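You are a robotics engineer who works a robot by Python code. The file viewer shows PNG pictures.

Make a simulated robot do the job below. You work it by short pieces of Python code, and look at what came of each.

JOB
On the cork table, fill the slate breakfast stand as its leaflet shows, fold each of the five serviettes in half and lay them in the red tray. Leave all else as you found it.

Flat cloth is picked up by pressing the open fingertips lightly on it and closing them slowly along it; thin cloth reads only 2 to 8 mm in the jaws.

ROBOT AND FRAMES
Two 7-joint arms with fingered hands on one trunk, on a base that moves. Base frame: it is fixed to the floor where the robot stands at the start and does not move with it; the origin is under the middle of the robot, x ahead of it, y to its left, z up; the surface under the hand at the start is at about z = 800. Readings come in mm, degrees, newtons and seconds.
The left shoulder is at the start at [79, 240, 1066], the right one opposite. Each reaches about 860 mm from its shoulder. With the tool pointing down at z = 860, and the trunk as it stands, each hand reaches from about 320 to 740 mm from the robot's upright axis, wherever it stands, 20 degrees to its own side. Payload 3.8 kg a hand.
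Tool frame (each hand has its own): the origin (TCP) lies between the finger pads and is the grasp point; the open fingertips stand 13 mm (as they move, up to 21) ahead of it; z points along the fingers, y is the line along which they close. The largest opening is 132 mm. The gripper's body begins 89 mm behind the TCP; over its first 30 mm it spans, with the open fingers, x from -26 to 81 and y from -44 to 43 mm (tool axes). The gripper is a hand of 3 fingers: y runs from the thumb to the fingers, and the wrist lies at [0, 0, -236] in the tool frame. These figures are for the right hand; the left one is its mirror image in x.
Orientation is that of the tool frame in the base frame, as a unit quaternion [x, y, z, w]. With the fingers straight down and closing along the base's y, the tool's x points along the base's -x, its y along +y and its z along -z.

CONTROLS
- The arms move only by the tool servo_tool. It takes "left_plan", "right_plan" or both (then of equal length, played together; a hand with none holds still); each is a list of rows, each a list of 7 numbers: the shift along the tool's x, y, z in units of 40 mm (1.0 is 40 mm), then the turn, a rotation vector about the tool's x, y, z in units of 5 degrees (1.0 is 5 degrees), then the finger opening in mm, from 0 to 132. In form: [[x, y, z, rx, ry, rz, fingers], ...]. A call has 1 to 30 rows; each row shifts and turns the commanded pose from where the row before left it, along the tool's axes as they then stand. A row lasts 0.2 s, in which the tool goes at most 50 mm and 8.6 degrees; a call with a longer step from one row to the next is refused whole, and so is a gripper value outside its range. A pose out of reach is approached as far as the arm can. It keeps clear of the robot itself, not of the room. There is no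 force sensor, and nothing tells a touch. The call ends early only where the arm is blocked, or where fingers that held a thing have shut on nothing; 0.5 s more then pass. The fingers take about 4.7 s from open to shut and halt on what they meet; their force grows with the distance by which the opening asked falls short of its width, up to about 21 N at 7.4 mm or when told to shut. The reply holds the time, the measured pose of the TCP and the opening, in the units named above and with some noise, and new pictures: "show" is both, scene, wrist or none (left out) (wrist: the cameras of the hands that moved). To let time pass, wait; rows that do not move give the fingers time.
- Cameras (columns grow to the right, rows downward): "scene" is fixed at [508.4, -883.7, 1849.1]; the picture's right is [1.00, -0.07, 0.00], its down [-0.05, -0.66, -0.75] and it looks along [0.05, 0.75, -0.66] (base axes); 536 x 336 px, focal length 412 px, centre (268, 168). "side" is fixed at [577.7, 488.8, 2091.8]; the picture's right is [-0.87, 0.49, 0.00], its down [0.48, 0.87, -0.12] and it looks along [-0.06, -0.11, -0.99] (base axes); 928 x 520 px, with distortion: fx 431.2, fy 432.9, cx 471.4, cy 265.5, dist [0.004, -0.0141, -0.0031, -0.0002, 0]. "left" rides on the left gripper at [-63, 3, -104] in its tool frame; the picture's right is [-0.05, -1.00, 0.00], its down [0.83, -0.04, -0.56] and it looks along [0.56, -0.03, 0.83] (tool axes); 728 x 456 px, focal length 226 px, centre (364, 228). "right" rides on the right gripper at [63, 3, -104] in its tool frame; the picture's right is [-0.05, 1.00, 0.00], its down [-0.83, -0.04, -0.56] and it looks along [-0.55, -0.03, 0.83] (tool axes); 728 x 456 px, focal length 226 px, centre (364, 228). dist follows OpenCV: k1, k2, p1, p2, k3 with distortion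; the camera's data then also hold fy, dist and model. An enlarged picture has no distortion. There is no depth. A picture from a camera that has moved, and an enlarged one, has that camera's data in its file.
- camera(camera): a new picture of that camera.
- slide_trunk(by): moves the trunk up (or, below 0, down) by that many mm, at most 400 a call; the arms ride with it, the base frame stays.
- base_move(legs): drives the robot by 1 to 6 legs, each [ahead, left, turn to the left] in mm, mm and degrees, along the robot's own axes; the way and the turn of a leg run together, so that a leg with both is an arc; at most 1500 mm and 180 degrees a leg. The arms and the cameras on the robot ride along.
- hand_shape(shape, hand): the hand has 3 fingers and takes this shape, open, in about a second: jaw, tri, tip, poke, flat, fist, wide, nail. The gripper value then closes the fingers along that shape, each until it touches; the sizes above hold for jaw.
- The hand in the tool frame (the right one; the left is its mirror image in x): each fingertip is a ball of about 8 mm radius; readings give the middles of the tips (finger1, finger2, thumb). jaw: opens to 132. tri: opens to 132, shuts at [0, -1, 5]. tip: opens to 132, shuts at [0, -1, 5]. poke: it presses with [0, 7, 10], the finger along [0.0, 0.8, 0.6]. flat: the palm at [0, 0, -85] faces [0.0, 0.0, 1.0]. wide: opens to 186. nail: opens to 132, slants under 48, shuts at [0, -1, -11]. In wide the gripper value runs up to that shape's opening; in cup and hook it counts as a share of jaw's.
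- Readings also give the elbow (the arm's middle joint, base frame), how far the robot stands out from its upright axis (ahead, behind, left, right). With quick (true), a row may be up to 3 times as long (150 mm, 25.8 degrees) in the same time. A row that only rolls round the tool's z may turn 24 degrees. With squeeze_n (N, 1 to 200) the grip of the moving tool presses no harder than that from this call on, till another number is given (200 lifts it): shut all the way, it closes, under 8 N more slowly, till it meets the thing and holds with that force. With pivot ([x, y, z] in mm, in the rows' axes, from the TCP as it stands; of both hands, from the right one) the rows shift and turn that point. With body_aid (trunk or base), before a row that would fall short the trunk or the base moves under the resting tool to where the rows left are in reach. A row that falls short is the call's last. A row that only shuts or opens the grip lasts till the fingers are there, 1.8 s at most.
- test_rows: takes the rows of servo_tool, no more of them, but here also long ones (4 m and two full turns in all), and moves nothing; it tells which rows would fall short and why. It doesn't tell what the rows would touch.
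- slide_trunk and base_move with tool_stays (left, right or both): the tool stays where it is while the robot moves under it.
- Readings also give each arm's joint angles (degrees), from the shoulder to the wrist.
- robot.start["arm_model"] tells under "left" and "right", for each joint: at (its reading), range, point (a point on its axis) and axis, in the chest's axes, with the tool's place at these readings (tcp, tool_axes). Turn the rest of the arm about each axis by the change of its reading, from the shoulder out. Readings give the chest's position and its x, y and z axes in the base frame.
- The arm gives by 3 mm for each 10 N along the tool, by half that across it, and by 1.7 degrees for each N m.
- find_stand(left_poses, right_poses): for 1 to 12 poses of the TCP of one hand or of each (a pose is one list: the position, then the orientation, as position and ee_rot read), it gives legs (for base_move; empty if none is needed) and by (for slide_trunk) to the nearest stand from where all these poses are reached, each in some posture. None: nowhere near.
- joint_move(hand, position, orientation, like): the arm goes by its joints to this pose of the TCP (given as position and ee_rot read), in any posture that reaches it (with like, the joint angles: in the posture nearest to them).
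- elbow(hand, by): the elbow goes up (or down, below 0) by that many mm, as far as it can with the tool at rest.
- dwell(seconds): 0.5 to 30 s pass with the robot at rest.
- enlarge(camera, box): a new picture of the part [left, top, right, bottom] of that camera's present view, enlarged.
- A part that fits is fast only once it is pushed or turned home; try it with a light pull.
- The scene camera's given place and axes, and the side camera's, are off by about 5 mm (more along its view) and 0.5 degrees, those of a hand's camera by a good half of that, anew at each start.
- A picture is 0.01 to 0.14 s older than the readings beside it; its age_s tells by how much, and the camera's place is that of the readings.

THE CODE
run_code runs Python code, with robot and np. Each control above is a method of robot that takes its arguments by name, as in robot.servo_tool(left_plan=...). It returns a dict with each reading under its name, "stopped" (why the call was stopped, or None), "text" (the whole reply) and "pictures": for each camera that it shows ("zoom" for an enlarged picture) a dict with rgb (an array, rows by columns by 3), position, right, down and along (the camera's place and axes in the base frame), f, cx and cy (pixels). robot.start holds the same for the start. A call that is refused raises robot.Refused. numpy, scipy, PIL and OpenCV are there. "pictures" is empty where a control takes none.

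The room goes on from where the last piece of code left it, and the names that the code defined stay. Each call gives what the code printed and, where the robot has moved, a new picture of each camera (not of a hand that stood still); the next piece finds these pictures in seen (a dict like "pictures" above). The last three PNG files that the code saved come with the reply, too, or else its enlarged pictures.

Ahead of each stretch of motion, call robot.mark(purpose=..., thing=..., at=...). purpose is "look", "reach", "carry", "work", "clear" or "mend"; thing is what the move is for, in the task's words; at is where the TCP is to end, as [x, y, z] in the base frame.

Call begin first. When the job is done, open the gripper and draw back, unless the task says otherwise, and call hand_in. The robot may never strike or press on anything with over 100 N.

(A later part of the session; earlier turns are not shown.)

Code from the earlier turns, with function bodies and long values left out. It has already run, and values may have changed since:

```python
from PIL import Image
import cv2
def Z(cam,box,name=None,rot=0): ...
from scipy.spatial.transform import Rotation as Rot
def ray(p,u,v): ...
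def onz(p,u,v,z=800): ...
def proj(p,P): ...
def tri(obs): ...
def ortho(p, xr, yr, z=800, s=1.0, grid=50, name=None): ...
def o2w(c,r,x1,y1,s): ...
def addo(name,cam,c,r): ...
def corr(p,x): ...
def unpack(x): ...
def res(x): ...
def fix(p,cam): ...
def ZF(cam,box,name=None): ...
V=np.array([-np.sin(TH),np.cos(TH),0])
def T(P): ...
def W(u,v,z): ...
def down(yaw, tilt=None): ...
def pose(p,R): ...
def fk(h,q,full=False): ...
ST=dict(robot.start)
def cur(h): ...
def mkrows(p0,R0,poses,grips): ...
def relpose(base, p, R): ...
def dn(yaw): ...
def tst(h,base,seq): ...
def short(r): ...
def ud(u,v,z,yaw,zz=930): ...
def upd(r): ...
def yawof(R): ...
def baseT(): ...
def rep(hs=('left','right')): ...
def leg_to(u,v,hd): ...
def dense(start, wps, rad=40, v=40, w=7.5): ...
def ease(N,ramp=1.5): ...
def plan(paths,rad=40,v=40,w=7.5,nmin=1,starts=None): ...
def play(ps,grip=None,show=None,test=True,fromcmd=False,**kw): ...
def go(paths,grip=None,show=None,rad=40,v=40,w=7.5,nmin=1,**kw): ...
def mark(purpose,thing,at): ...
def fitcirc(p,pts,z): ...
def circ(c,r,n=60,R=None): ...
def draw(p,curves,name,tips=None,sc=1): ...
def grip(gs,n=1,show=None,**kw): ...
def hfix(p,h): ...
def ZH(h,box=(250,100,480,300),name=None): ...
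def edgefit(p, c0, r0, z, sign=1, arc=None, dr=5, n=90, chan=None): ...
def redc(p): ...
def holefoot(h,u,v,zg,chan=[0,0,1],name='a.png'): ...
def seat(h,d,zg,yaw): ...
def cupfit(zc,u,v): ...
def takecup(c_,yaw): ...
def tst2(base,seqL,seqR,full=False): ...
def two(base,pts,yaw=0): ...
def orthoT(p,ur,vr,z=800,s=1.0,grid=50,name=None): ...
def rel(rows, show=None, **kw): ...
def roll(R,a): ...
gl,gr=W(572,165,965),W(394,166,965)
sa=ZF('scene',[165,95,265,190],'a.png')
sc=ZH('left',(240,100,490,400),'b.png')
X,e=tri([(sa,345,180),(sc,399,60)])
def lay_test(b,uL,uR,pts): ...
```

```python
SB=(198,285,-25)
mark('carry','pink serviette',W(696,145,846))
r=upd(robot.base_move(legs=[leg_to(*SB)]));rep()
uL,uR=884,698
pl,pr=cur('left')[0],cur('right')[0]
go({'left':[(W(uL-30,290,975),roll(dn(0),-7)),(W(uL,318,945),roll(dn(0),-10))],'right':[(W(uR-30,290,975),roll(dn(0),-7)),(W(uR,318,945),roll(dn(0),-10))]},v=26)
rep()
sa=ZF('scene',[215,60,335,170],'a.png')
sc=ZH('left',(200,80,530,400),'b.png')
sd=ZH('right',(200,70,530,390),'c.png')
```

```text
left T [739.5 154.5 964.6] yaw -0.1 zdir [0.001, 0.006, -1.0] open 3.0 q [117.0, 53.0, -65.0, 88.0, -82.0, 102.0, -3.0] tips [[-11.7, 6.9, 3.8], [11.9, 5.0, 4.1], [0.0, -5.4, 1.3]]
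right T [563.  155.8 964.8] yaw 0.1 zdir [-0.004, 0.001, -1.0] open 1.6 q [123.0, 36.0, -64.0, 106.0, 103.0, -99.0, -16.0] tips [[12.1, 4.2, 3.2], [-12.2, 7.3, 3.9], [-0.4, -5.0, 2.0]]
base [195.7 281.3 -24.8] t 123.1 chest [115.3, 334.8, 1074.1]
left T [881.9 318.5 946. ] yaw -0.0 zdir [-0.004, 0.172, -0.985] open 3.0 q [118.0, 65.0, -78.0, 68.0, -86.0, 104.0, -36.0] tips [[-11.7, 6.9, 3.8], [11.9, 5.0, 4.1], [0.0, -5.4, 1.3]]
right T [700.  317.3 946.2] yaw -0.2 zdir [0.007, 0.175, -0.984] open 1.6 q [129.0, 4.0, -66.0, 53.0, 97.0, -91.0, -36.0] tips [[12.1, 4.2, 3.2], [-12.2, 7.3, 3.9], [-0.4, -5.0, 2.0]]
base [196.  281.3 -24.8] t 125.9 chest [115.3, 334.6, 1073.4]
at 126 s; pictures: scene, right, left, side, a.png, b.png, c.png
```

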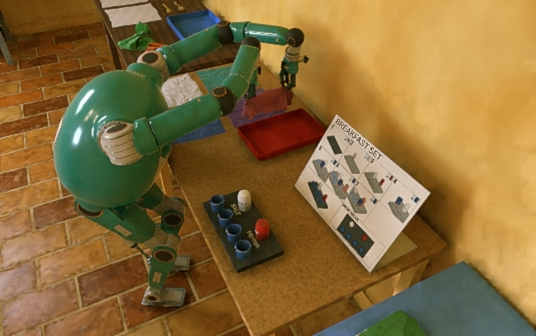

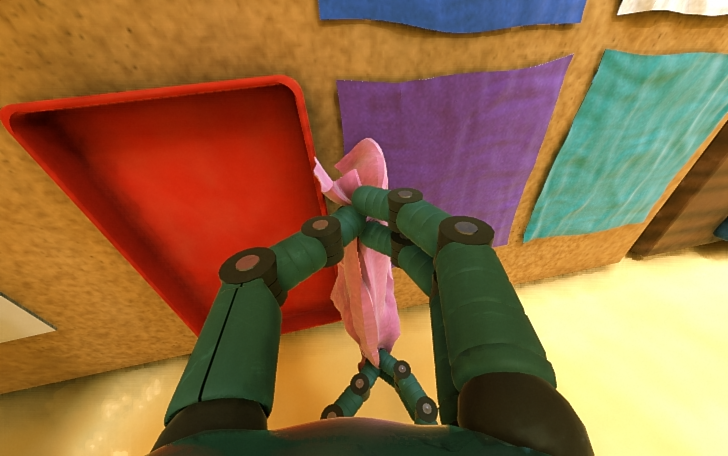

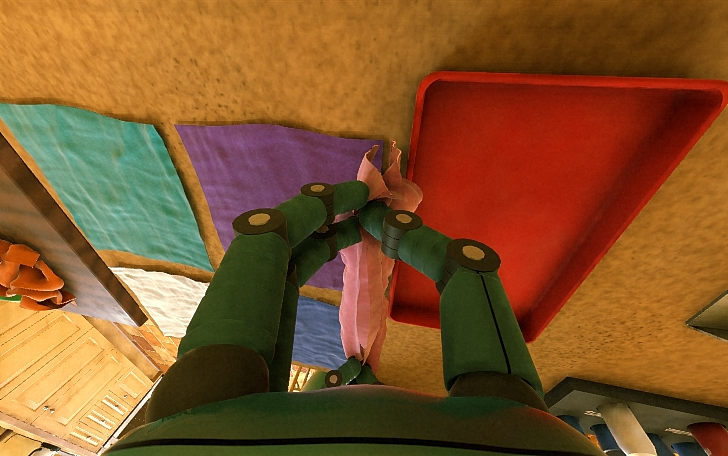

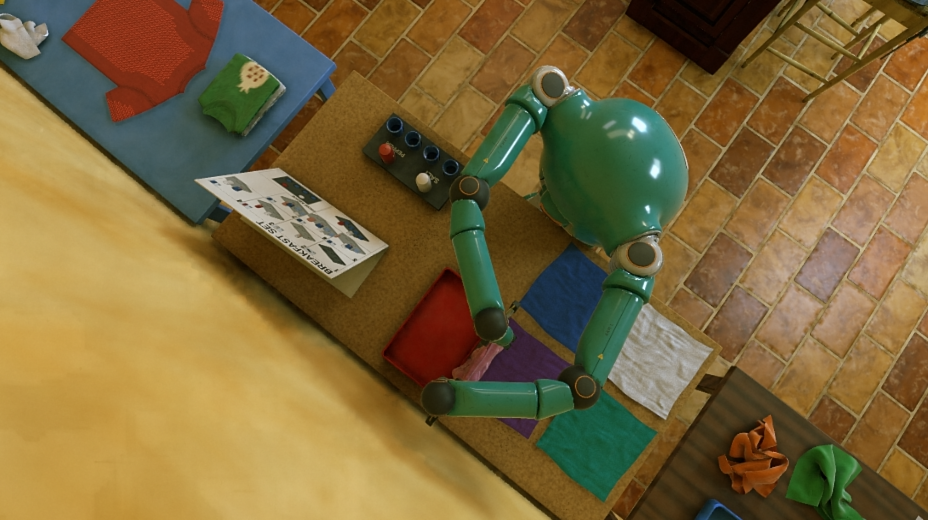

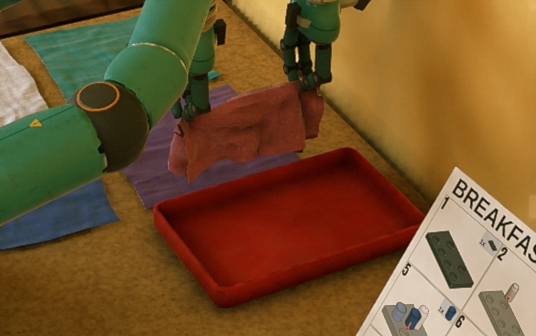

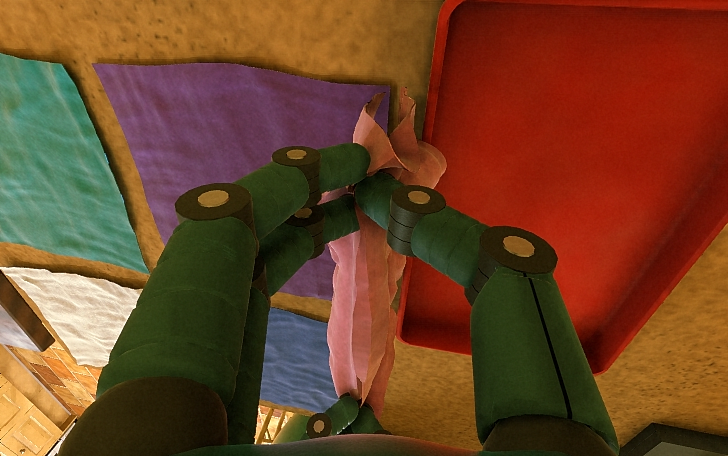

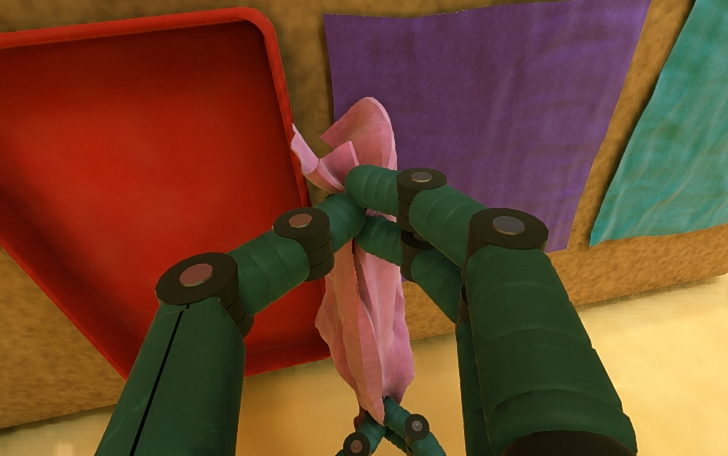

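```python
def onv(p,u,v,vv):
    o,d=ray(p,u,v);return T(o+d*(vv-o@V)/(d@V))
for q in [(190,183),(168,167),(240,162),(302,150),(316,137),(240,95),(290,82),(322,100),(178,120)]: print(q,onv(sa,*q,305),onv(sa,*q,320))
pL=hfix(seen['left'],'left');pR=hfix(seen['right'],'right')
a=orthoT(pR,(600,1000),(50,380),830,2);b=orthoT(pL,(600,1000),(50,380),830,2)
Image.fromarray(np.hstack([a,b])).save('a.png')
```

```text
(190, 183) [701.5 305.  833.7] [707.9 320.  822.2]
(168, 167) [669.8 305.  870.1] [675.9 320.  858.9]
(240, 162) [778.7 305.  845.2] [786.  320.  833.8]
(302, 150) [877.6 305.  835.9] [886.  320.  824.4]
(316, 137) [899.7 305.  851.5] [908.4 320.  840.2]
(240, 95) [779.1 305.  953.2] [786.5 320.  943. ]
(290, 82) [855.1 305.  953.1] [863.3 320.  942.9]
(322, 100) [906.8 305.  910.6] [915.6 320.  900. ]
(178, 120) [687.5 305.  939.8] [693.8 320.  929.4]
at 126 s; pictures: a.png
```

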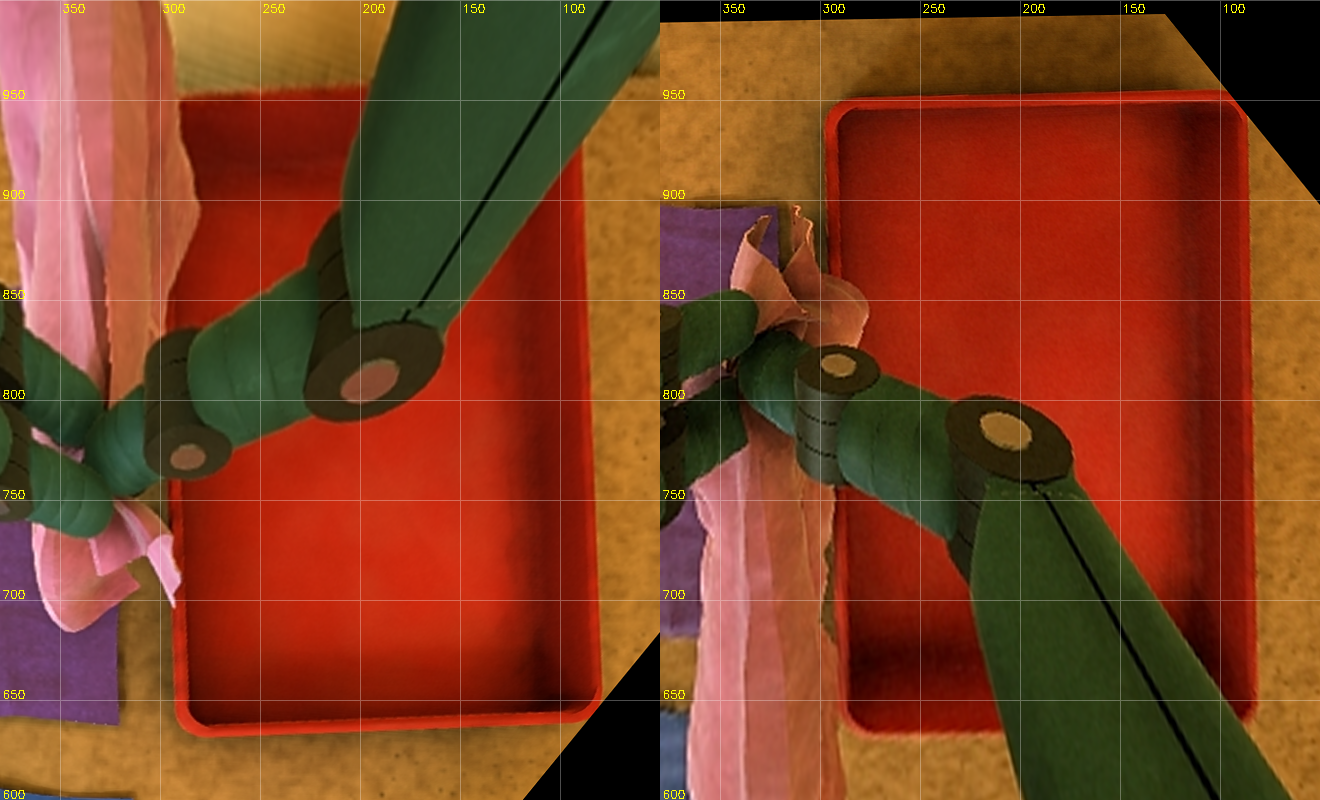

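```python
def both(pts,uL,uR,**kw):
    return go({'left':[(W(uL,v,z),roll(dn(0),a)) for v,z,a in pts],'right':[(W(uR,v,z),roll(dn(0),a)) for v,z,a in pts]},**kw)
mark('carry','pink serviette',W(700,145,840))
both([(316,918,-10),(255,903,-7),(195,866,-3),(145,840,0)],882,701,v=16,rad=20)
rep()
sa=ZF('scene',[225,85,335,175],'a.png')
sc=ZH('left',(120,60,560,400),'b.png')
sd=ZH('right',(170,60,610,400),'c.png')
```

```text
left T [882.9 145.  839.5] yaw -0.1 zdir [0.004, 0.009, -1.0] open 2.8 q [112.0, 39.0, -77.0, 44.0, -88.0, 89.0, -35.0] tips [[-11.7, 6.9, 3.8], [11.9, 5.0, 4.1], [0.0, -5.4, 1.3]]
right T [701.8 145.7 840.8] yaw 0.1 zdir [0.003, 0.004, -1.0] open 1.6 q [116.0, 23.0, -75.0, 73.0, 90.0, -89.0, -40.0] tips [[12.1, 4.2, 3.2], [-12.2, 7.3, 3.9], [-0.4, -5.0, 2.0]]
base [196.1 281.3 -24.8] t 129.4 chest [115.0, 334.5, 1074.4]
at 129 s; pictures: scene, right, left, side, a.png, b.png, c.png
```

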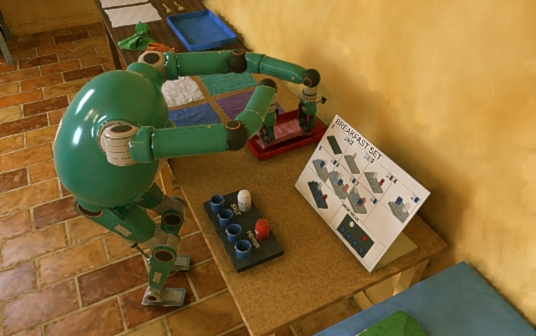

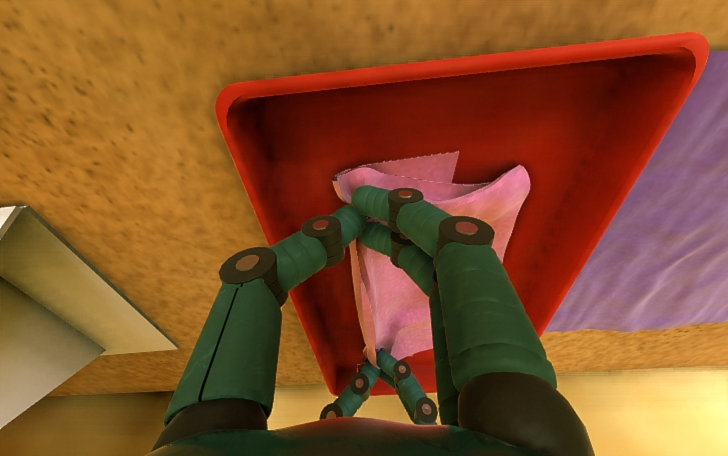

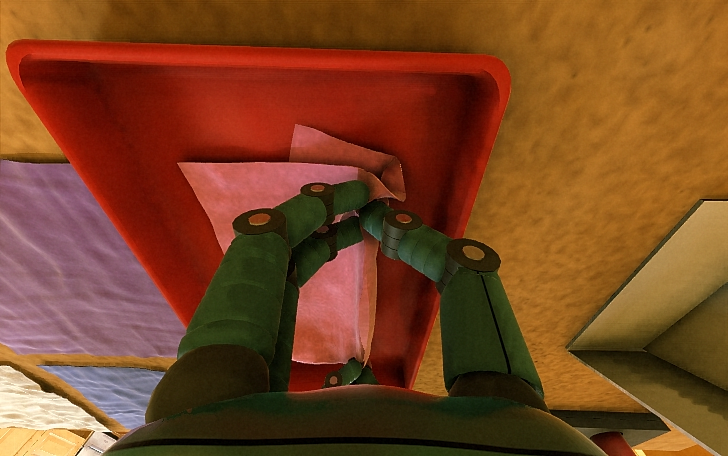

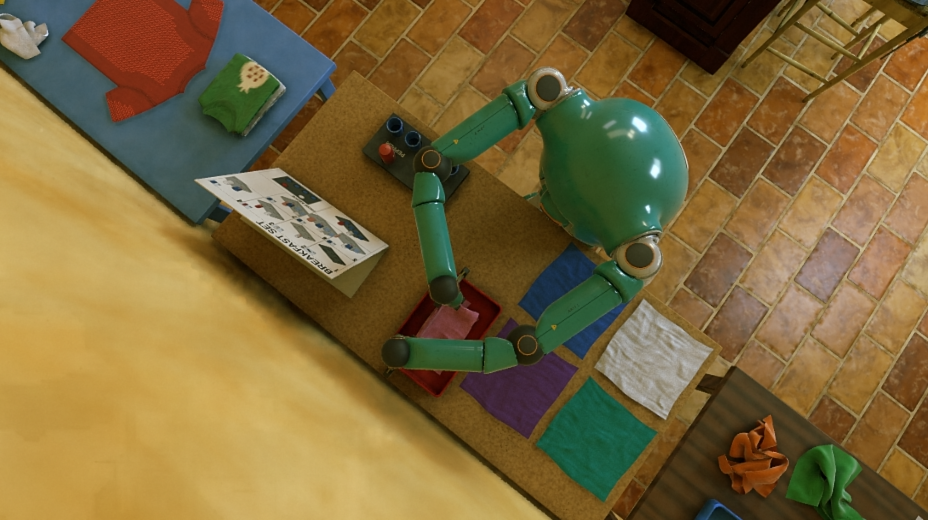

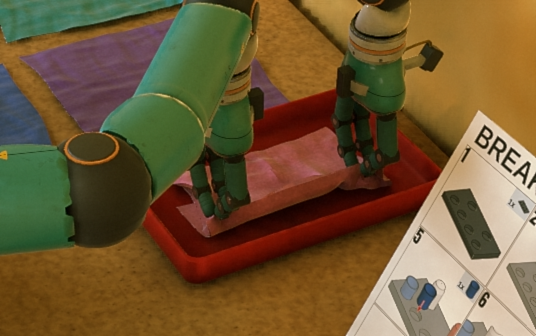

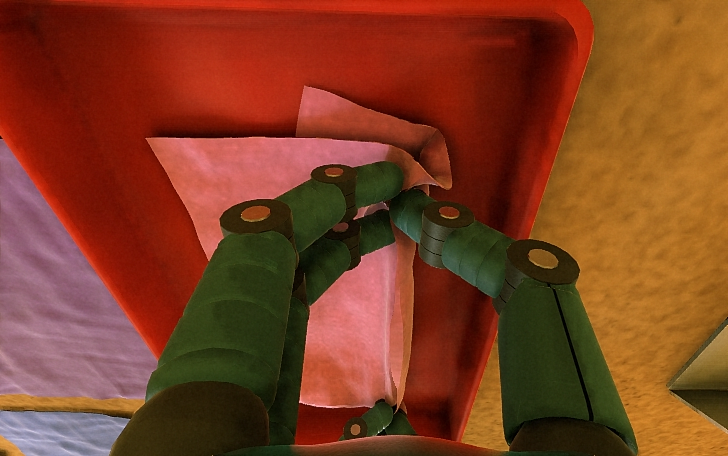

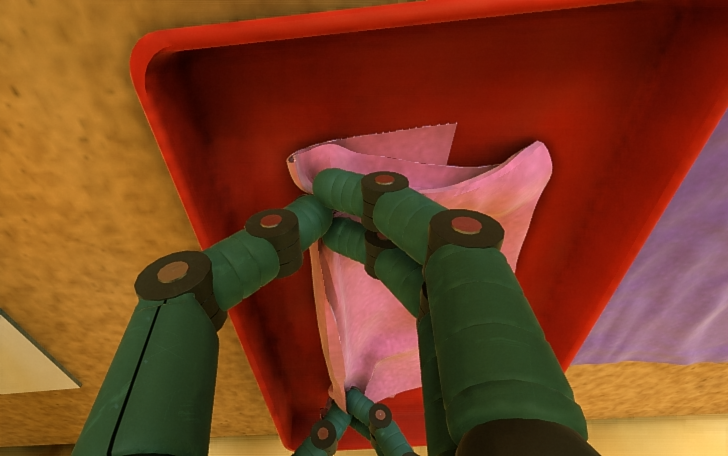

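```python
pL=hfix(seen['left'],'left');pR=hfix(seen['right'],'right')
sb=ZF('side',[375,255,515,405],'b.png')
a=orthoT(pR,(620,970),(70,310),806,2.2);b=orthoT(pL,(620,970),(70,310),809,2.2);c=orthoT(sb,(620,970),(70,310),808,2.2)
Image.fromarray(np.hstack([a,b,c])).save('a.png')
sa=ZF('scene',[248,105,318,155],'c.png')
```

```text
at 129 s; pictures: b.png, a.png, c.png
```

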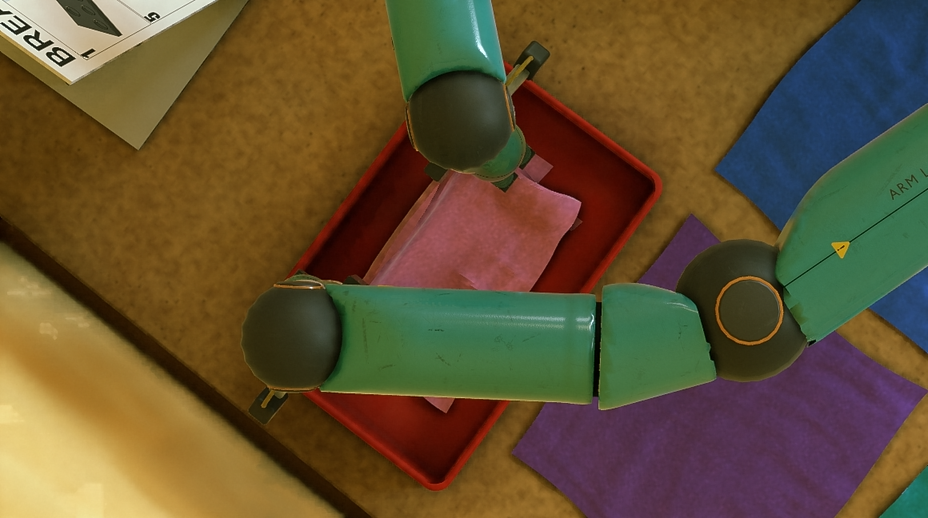

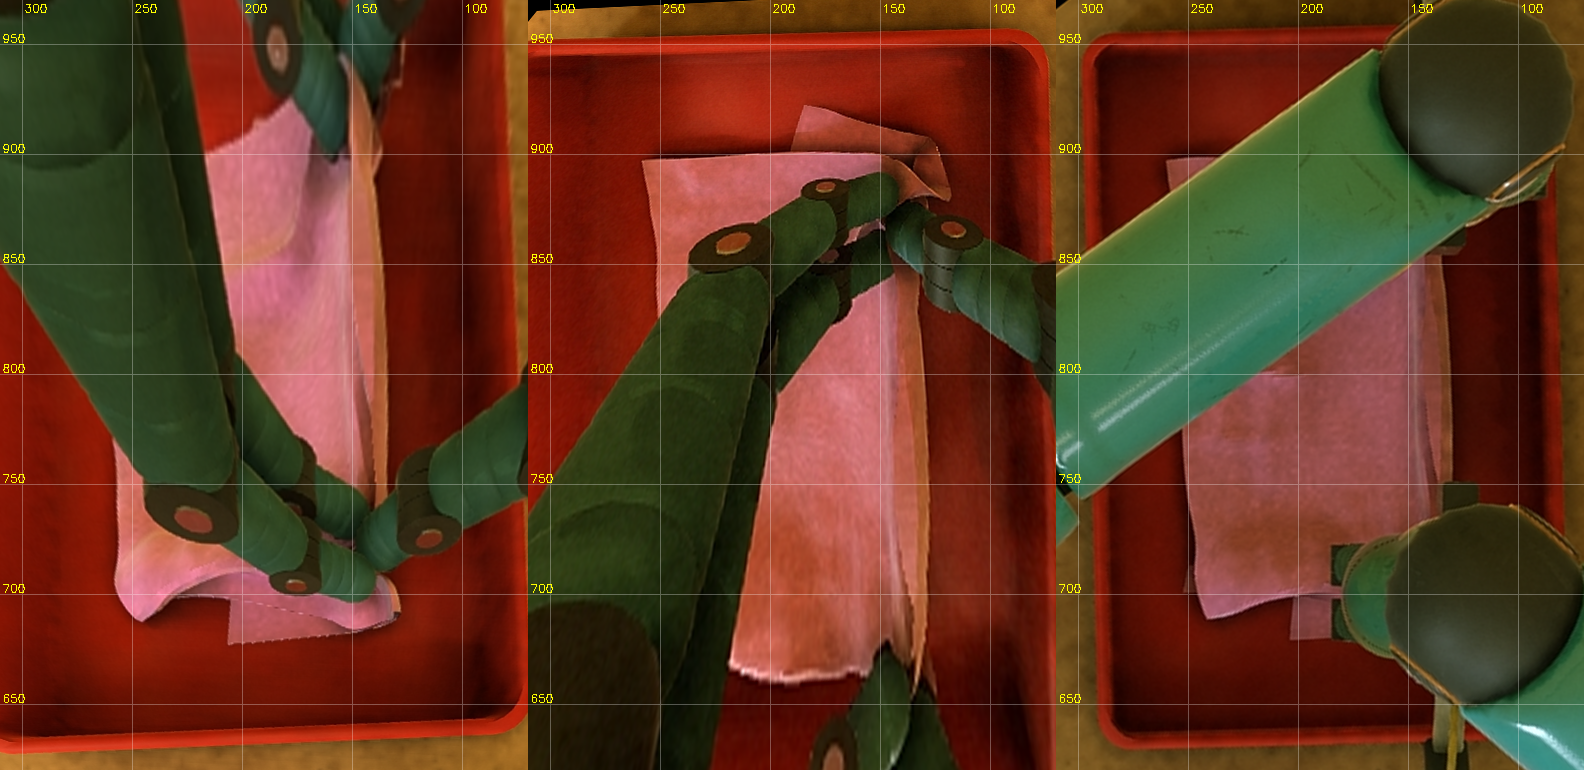

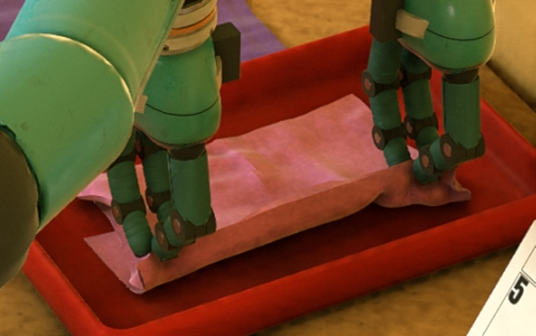

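```python
for a in (50,58):
  for b in [(198,400,-25),(198,450,-25),(200,450,-32),(200,500,-30),(200,520,-36),(200,560,-36)]:
    pts=[(300,960,5),(200,950,25),(65,925,a-10),(130,903,a-5),(190,872,a),(235,855,a),(275,895,a)]
    print(a,b,lay_test(b,882,701,pts)[:200])
```

```text
50 (198, 400, -25) every row is in reach
50 (198, 450, -25) left hand would fall short: row 3 (row 3: the arm is stretched; short by 69.0 mm and 7.0 degrees; another posture of the arm reaches the last pose; with body_aid the robot looks for a place from which
50 (200, 450, -32) every row is in reach
50 (200, 500, -30) left hand would fall short: row 3, 4 (row 3: the arm is stretched; short by 93.0 mm and 10.0 degrees; another posture of the arm reaches the last pose; with body_aid the robot looks for a place from w
50 (200, 520, -36) left hand would fall short: row 3 (row 3: the arm is stretched; short by 58.0 mm and 6.0 degrees; another posture of the arm reaches the last pose; with body_aid the robot looks for a place from which
50 (200, 560, -36) left hand would fall short: row 3, 4 (row 3: the arm is stretched; short by 132.0 mm and 14.0 degrees; another posture of the arm reaches the last pose; with body_aid the robot looks for a place from 
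58 (198, 400, -25) every row is in reach
58 (198, 450, -25) left hand would fall short: row 3 (row 3: the arm is stretched; short by 35.0 mm and 6.0 degrees; another posture of the arm reaches the last pose; with body_aid the robot looks for a place from which
58 (200, 450, -32) every row is in reach
58 (200, 500, -30) left hand would fall short: row 3 (row 3: the arm is stretched; short by 66.0 mm and 11.0 degrees; another posture of the arm reaches the last pose; with body_aid the robot looks for a place from whic
58 (200, 520, -36) left hand would fall short: row 3 (row 3: the arm is stretched; short by 20.0 mm and 3.0 degrees; another posture of the arm reaches the last pose; with body_aid the robot looks for a place from which
58 (200, 560, -36) left hand would fall short: row 3, 4 (row 3: the arm is stretched; short by 127.0 mm and 21.0 degrees; another posture of the arm reaches the last pose; with body_aid the robot looks for a place from
at 129 s; pictures: scene, side
```

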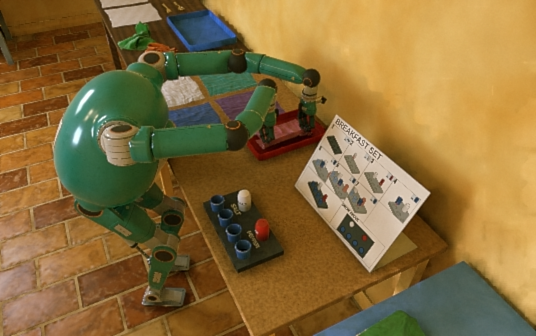

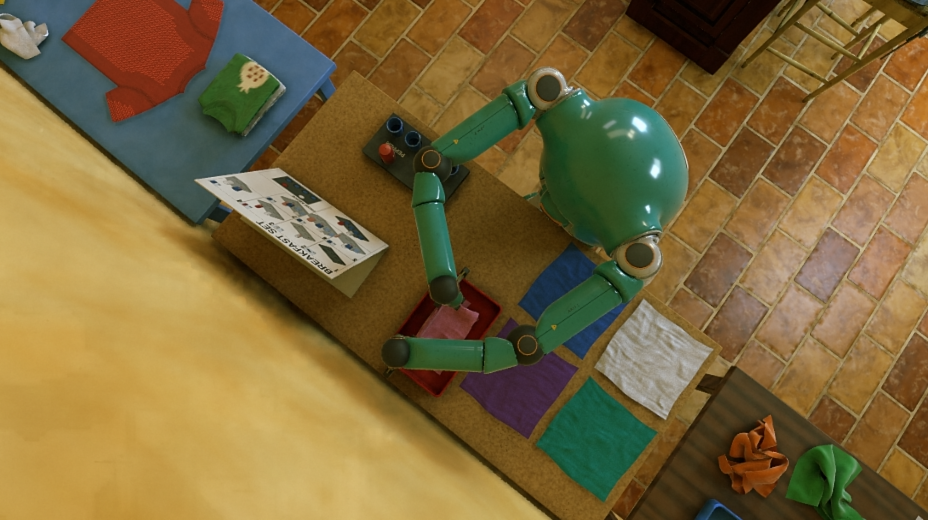

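```python
mark('mend','pink serviette',W(702,68,950))
both([(165,900,0),(135,958,12),(68,950,40)],880,703,v=20,rad=30)
r=upd(robot.base_move(legs=[leg_to(198,400,-25)],tool_stays='both'));rep()
sa=ZF('scene',[225,70,335,170],'a.png')
sc=ZH('left',(120,60,560,400),'b.png')
sd=ZH('right',(170,60,610,400),'c.png')
```

```text
left T [880.1  69.  949.7] yaw 0.1 zdir [0.0, -0.645, -0.764] open 2.0 q [116.0, 27.0, -60.0, 27.0, -75.0, 68.0, -45.0] tips [[-11.7, 6.9, 3.8], [11.9, 5.0, 4.1], [0.0, -5.4, 1.3]]
right T [702.5  69.8 949.8] yaw 0.3 zdir [-0.003, -0.646, -0.763] open 1.2 q [139.0, 29.0, -106.0, 74.0, 92.0, -99.0, -49.0] tips [[12.1, 4.2, 3.2], [-12.1, 6.3, 3.8], [0.1, -3.7, 1.7]]
base [196.4 401.7 -25. ] t 135.4 chest [70.8, 444.2, 1074.0]
at 136 s; pictures: scene, right, left, side, a.png, b.png, c.png
```

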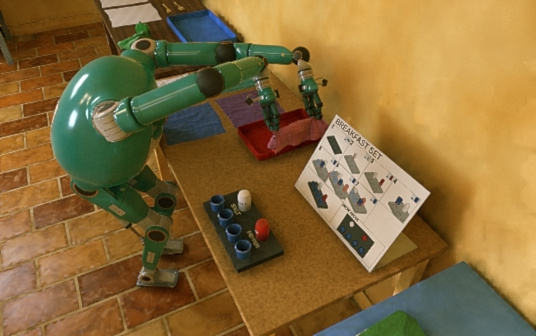

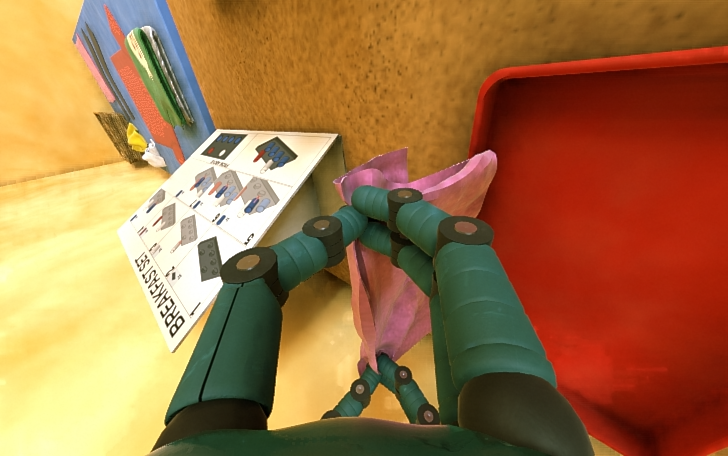

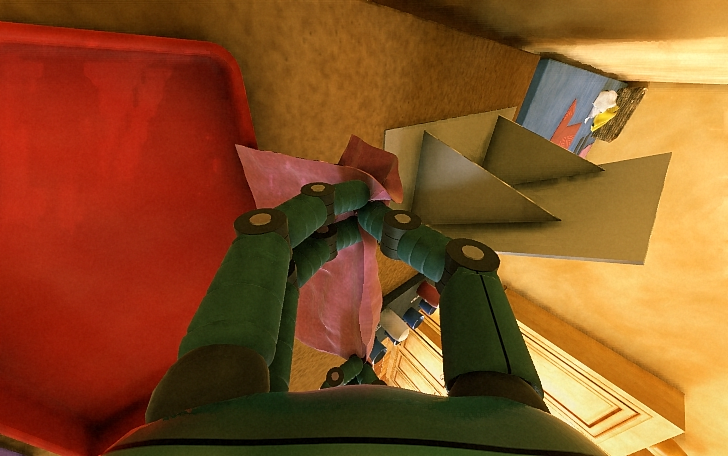

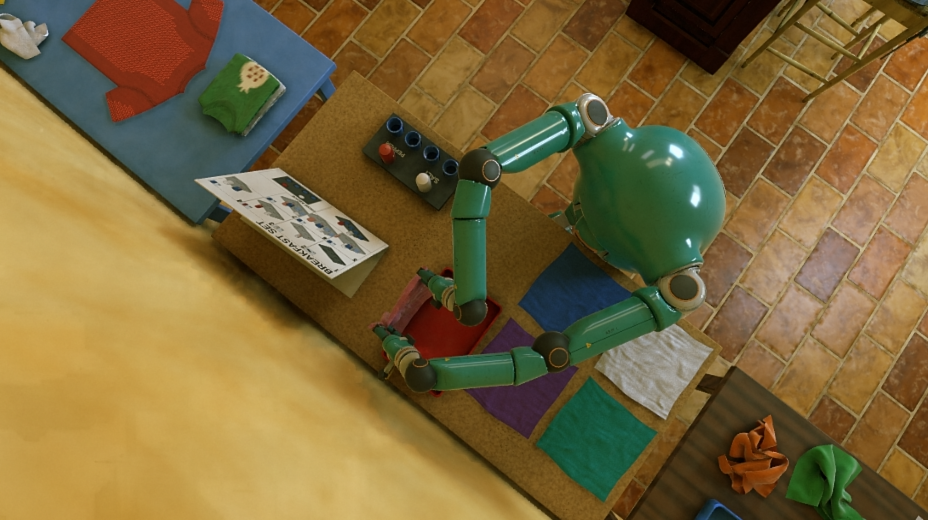

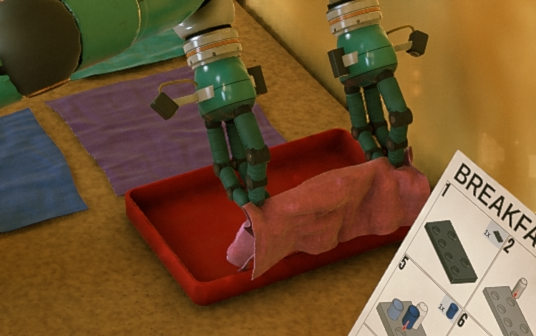

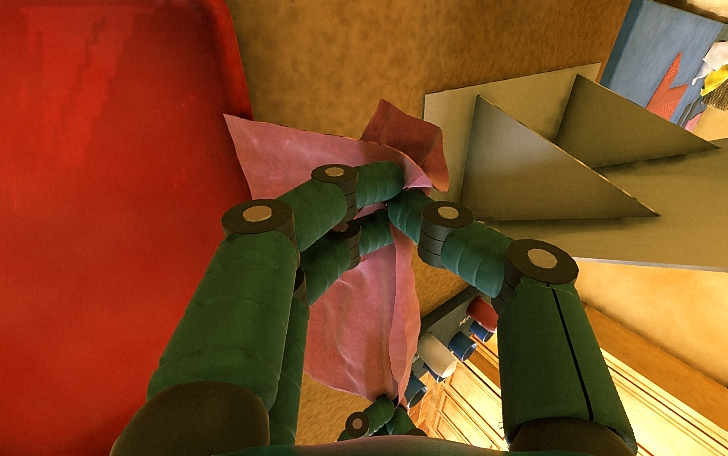

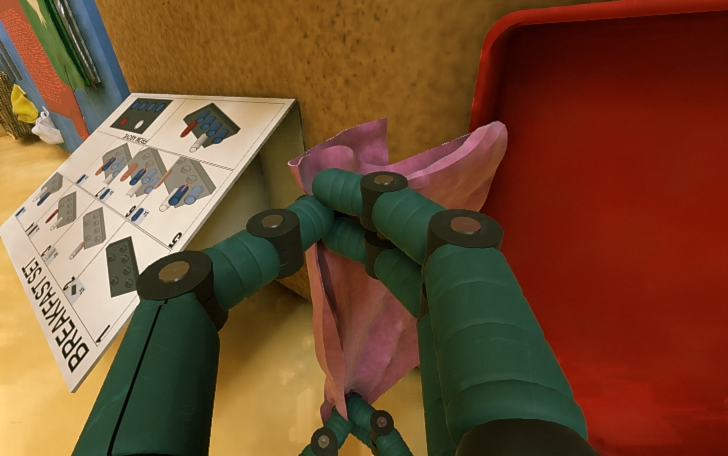

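```python
mark('carry','pink serviette',W(701,238,856))
both([(45,940,50),(45,916,50),(120,903,50),(190,875,52),(238,856,54)],882,701,v=16,rad=15)
rep()
sa=ZF('scene',[230,95,330,165],'a.png')
sc=ZH('left',(200,60,640,400),'b.png')
sd=ZH('right',(90,60,530,400),'c.png')
```

```text
left T [880.3 238.  856.4] yaw -0.2 zdir [0.0, -0.808, -0.59] open 2.0 q [82.0, 59.0, -48.0, 73.0, -66.0, 50.0, -51.0] tips [[-11.7, 6.9, 3.8], [11.9, 5.0, 4.1], [0.0, -5.4, 1.3]]
right T [702.2 238.1 856.3] yaw 0.1 zdir [0.002, -0.809, -0.588] open 1.2 q [132.0, -10.0, -113.0, 43.0, 91.0, -107.0, -42.0] tips [[12.2, 3.5, 3.6], [-12.1, 6.3, 3.8], [0.1, -3.7, 1.7]]
base [196.4 401.8 -25. ] t 139.7 chest [70.5, 444.1, 1073.9]
at 140 s; pictures: scene, right, left, side, a.png, b.png, c.png
```

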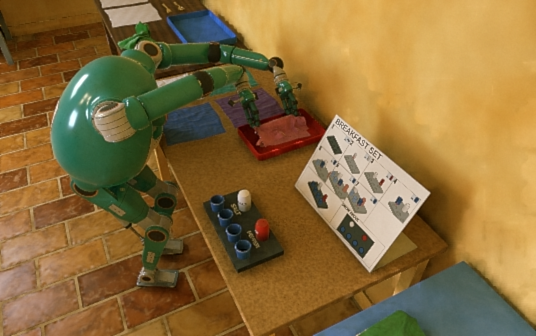

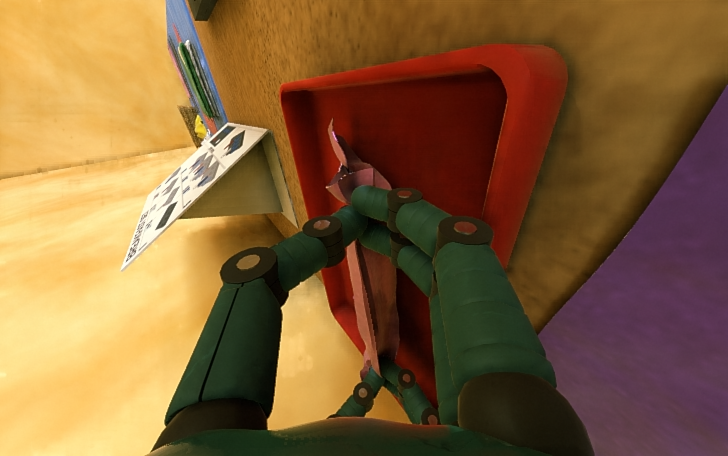

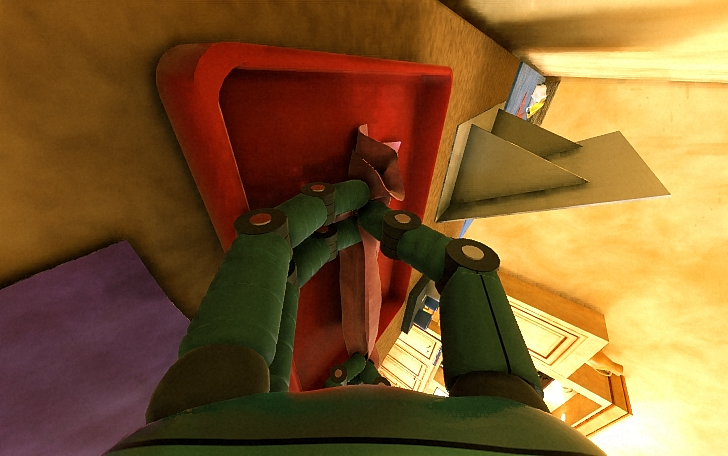

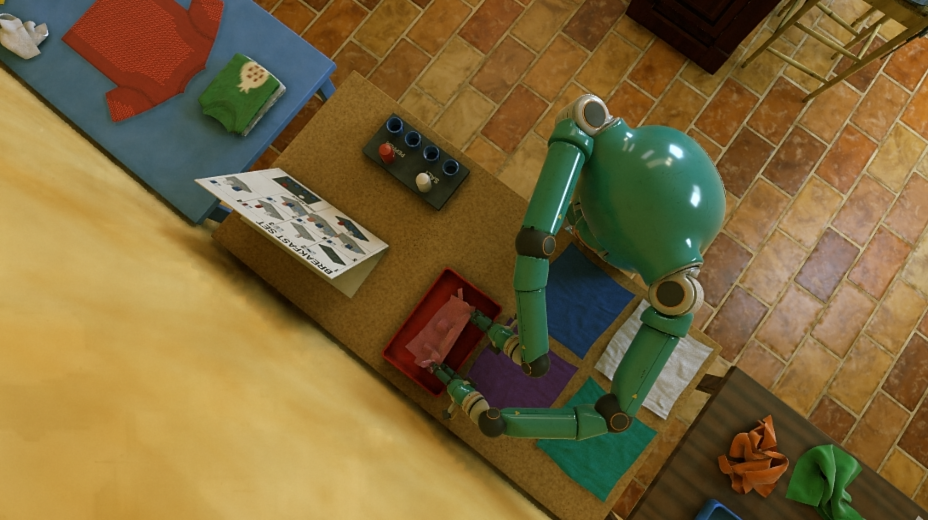

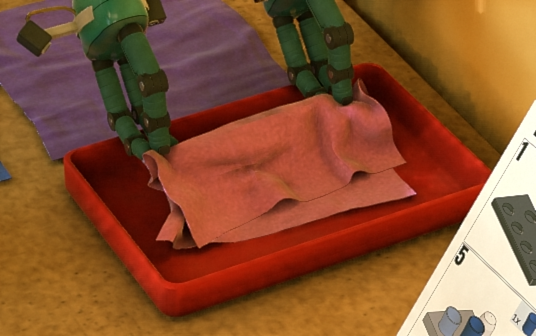

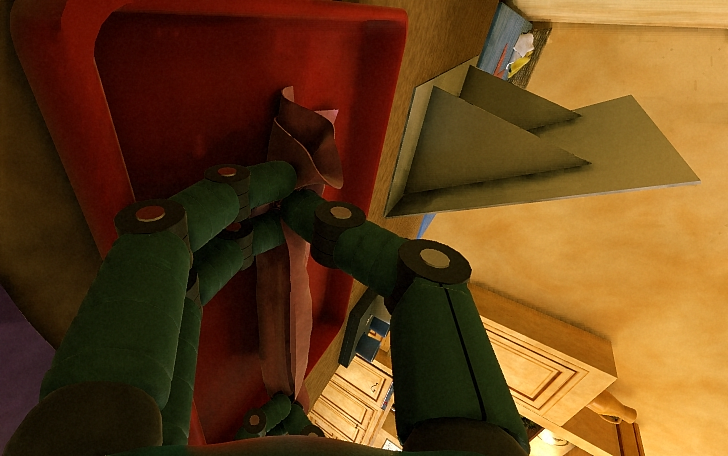

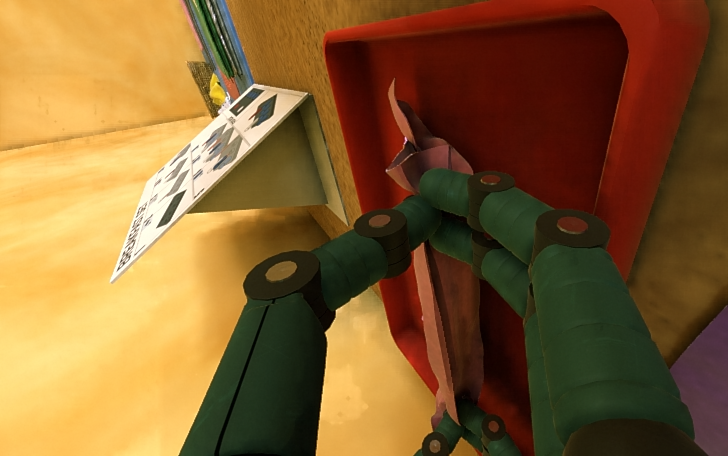

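```python
sb=ZF('side',[385,265,505,395])
c=orthoT(sb,(620,970),(70,310),809,2.6);a=orthoT(sa,(620,970),(70,310),807,2.6)
Image.fromarray(np.hstack([c,a])).save('a.png')
```

```text
at 140 s; pictures: a.png
```

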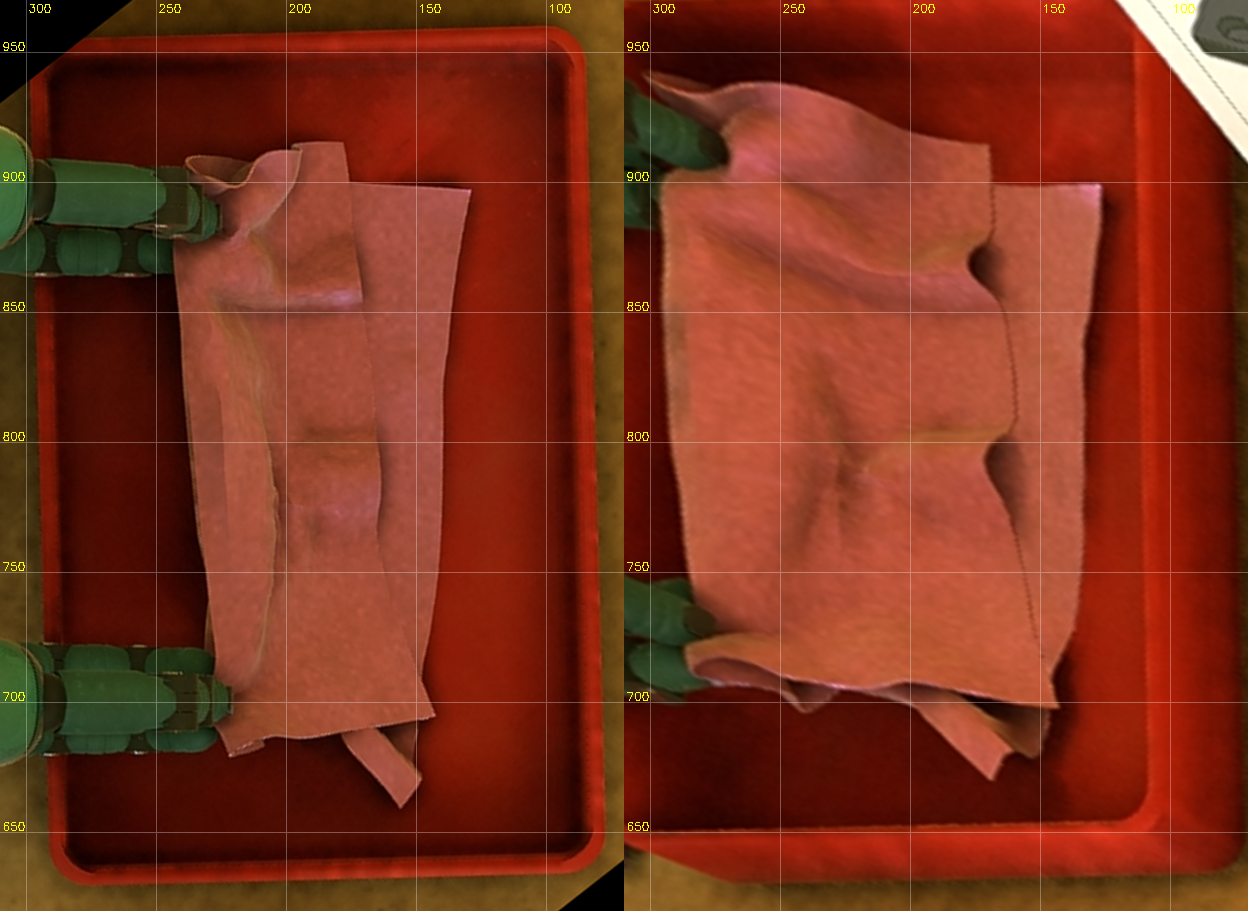

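```python
mark('work','pink serviette',W(881,248,842))
go({'left':[(W(881,248,842),roll(dn(0),16))],'right':[(W(701,246,853),roll(dn(0),54))]},v=8,w=6)
rep()
def trayview(z=809,name='a.png'):
    sb=ZF('side',[385,265,505,395]);sa=ZF('scene',[232,100,328,162])
    c=orthoT(sb,(620,970),(70,310),z,2.4);a=orthoT(sa,(620,970),(70,310),z-2,2.4)
    b=cv2.resize(np.ascontiguousarray(sa['rgb']),(670,420),interpolation=cv2.INTER_CUBIC)
    b=np.vstack([b,np.zeros((c.shape[0]-420,670,3),np.uint8)])
    Image.fromarray(np.hstack([c,a,b])).save(name)
trayview()
```

```text
left T [880.6 247.6 842.7] yaw 0.1 zdir [-0.007, -0.279, -0.96] open 2.0 q [106.0, 48.0, -68.0, 58.0, -84.0, 77.0, -33.0] tips [[-11.7, 6.9, 3.8], [11.9, 5.0, 4.1], [0.0, -5.4, 1.3]]
right T [701.4 246.5 853.4] yaw 0.2 zdir [0.005, -0.809, -0.588] open 1.2 q [132.0, -11.0, -112.0, 41.0, 90.0, -108.0, -43.0] tips [[12.2, 3.5, 3.6], [-12.1, 6.3, 3.8], [0.1, -3.7, 1.7]]
base [196.3 401.9 -25. ] t 141.8 chest [70.5, 444.3, 1073.9]
at 142 s; pictures: scene, right, left, side, a.png
```

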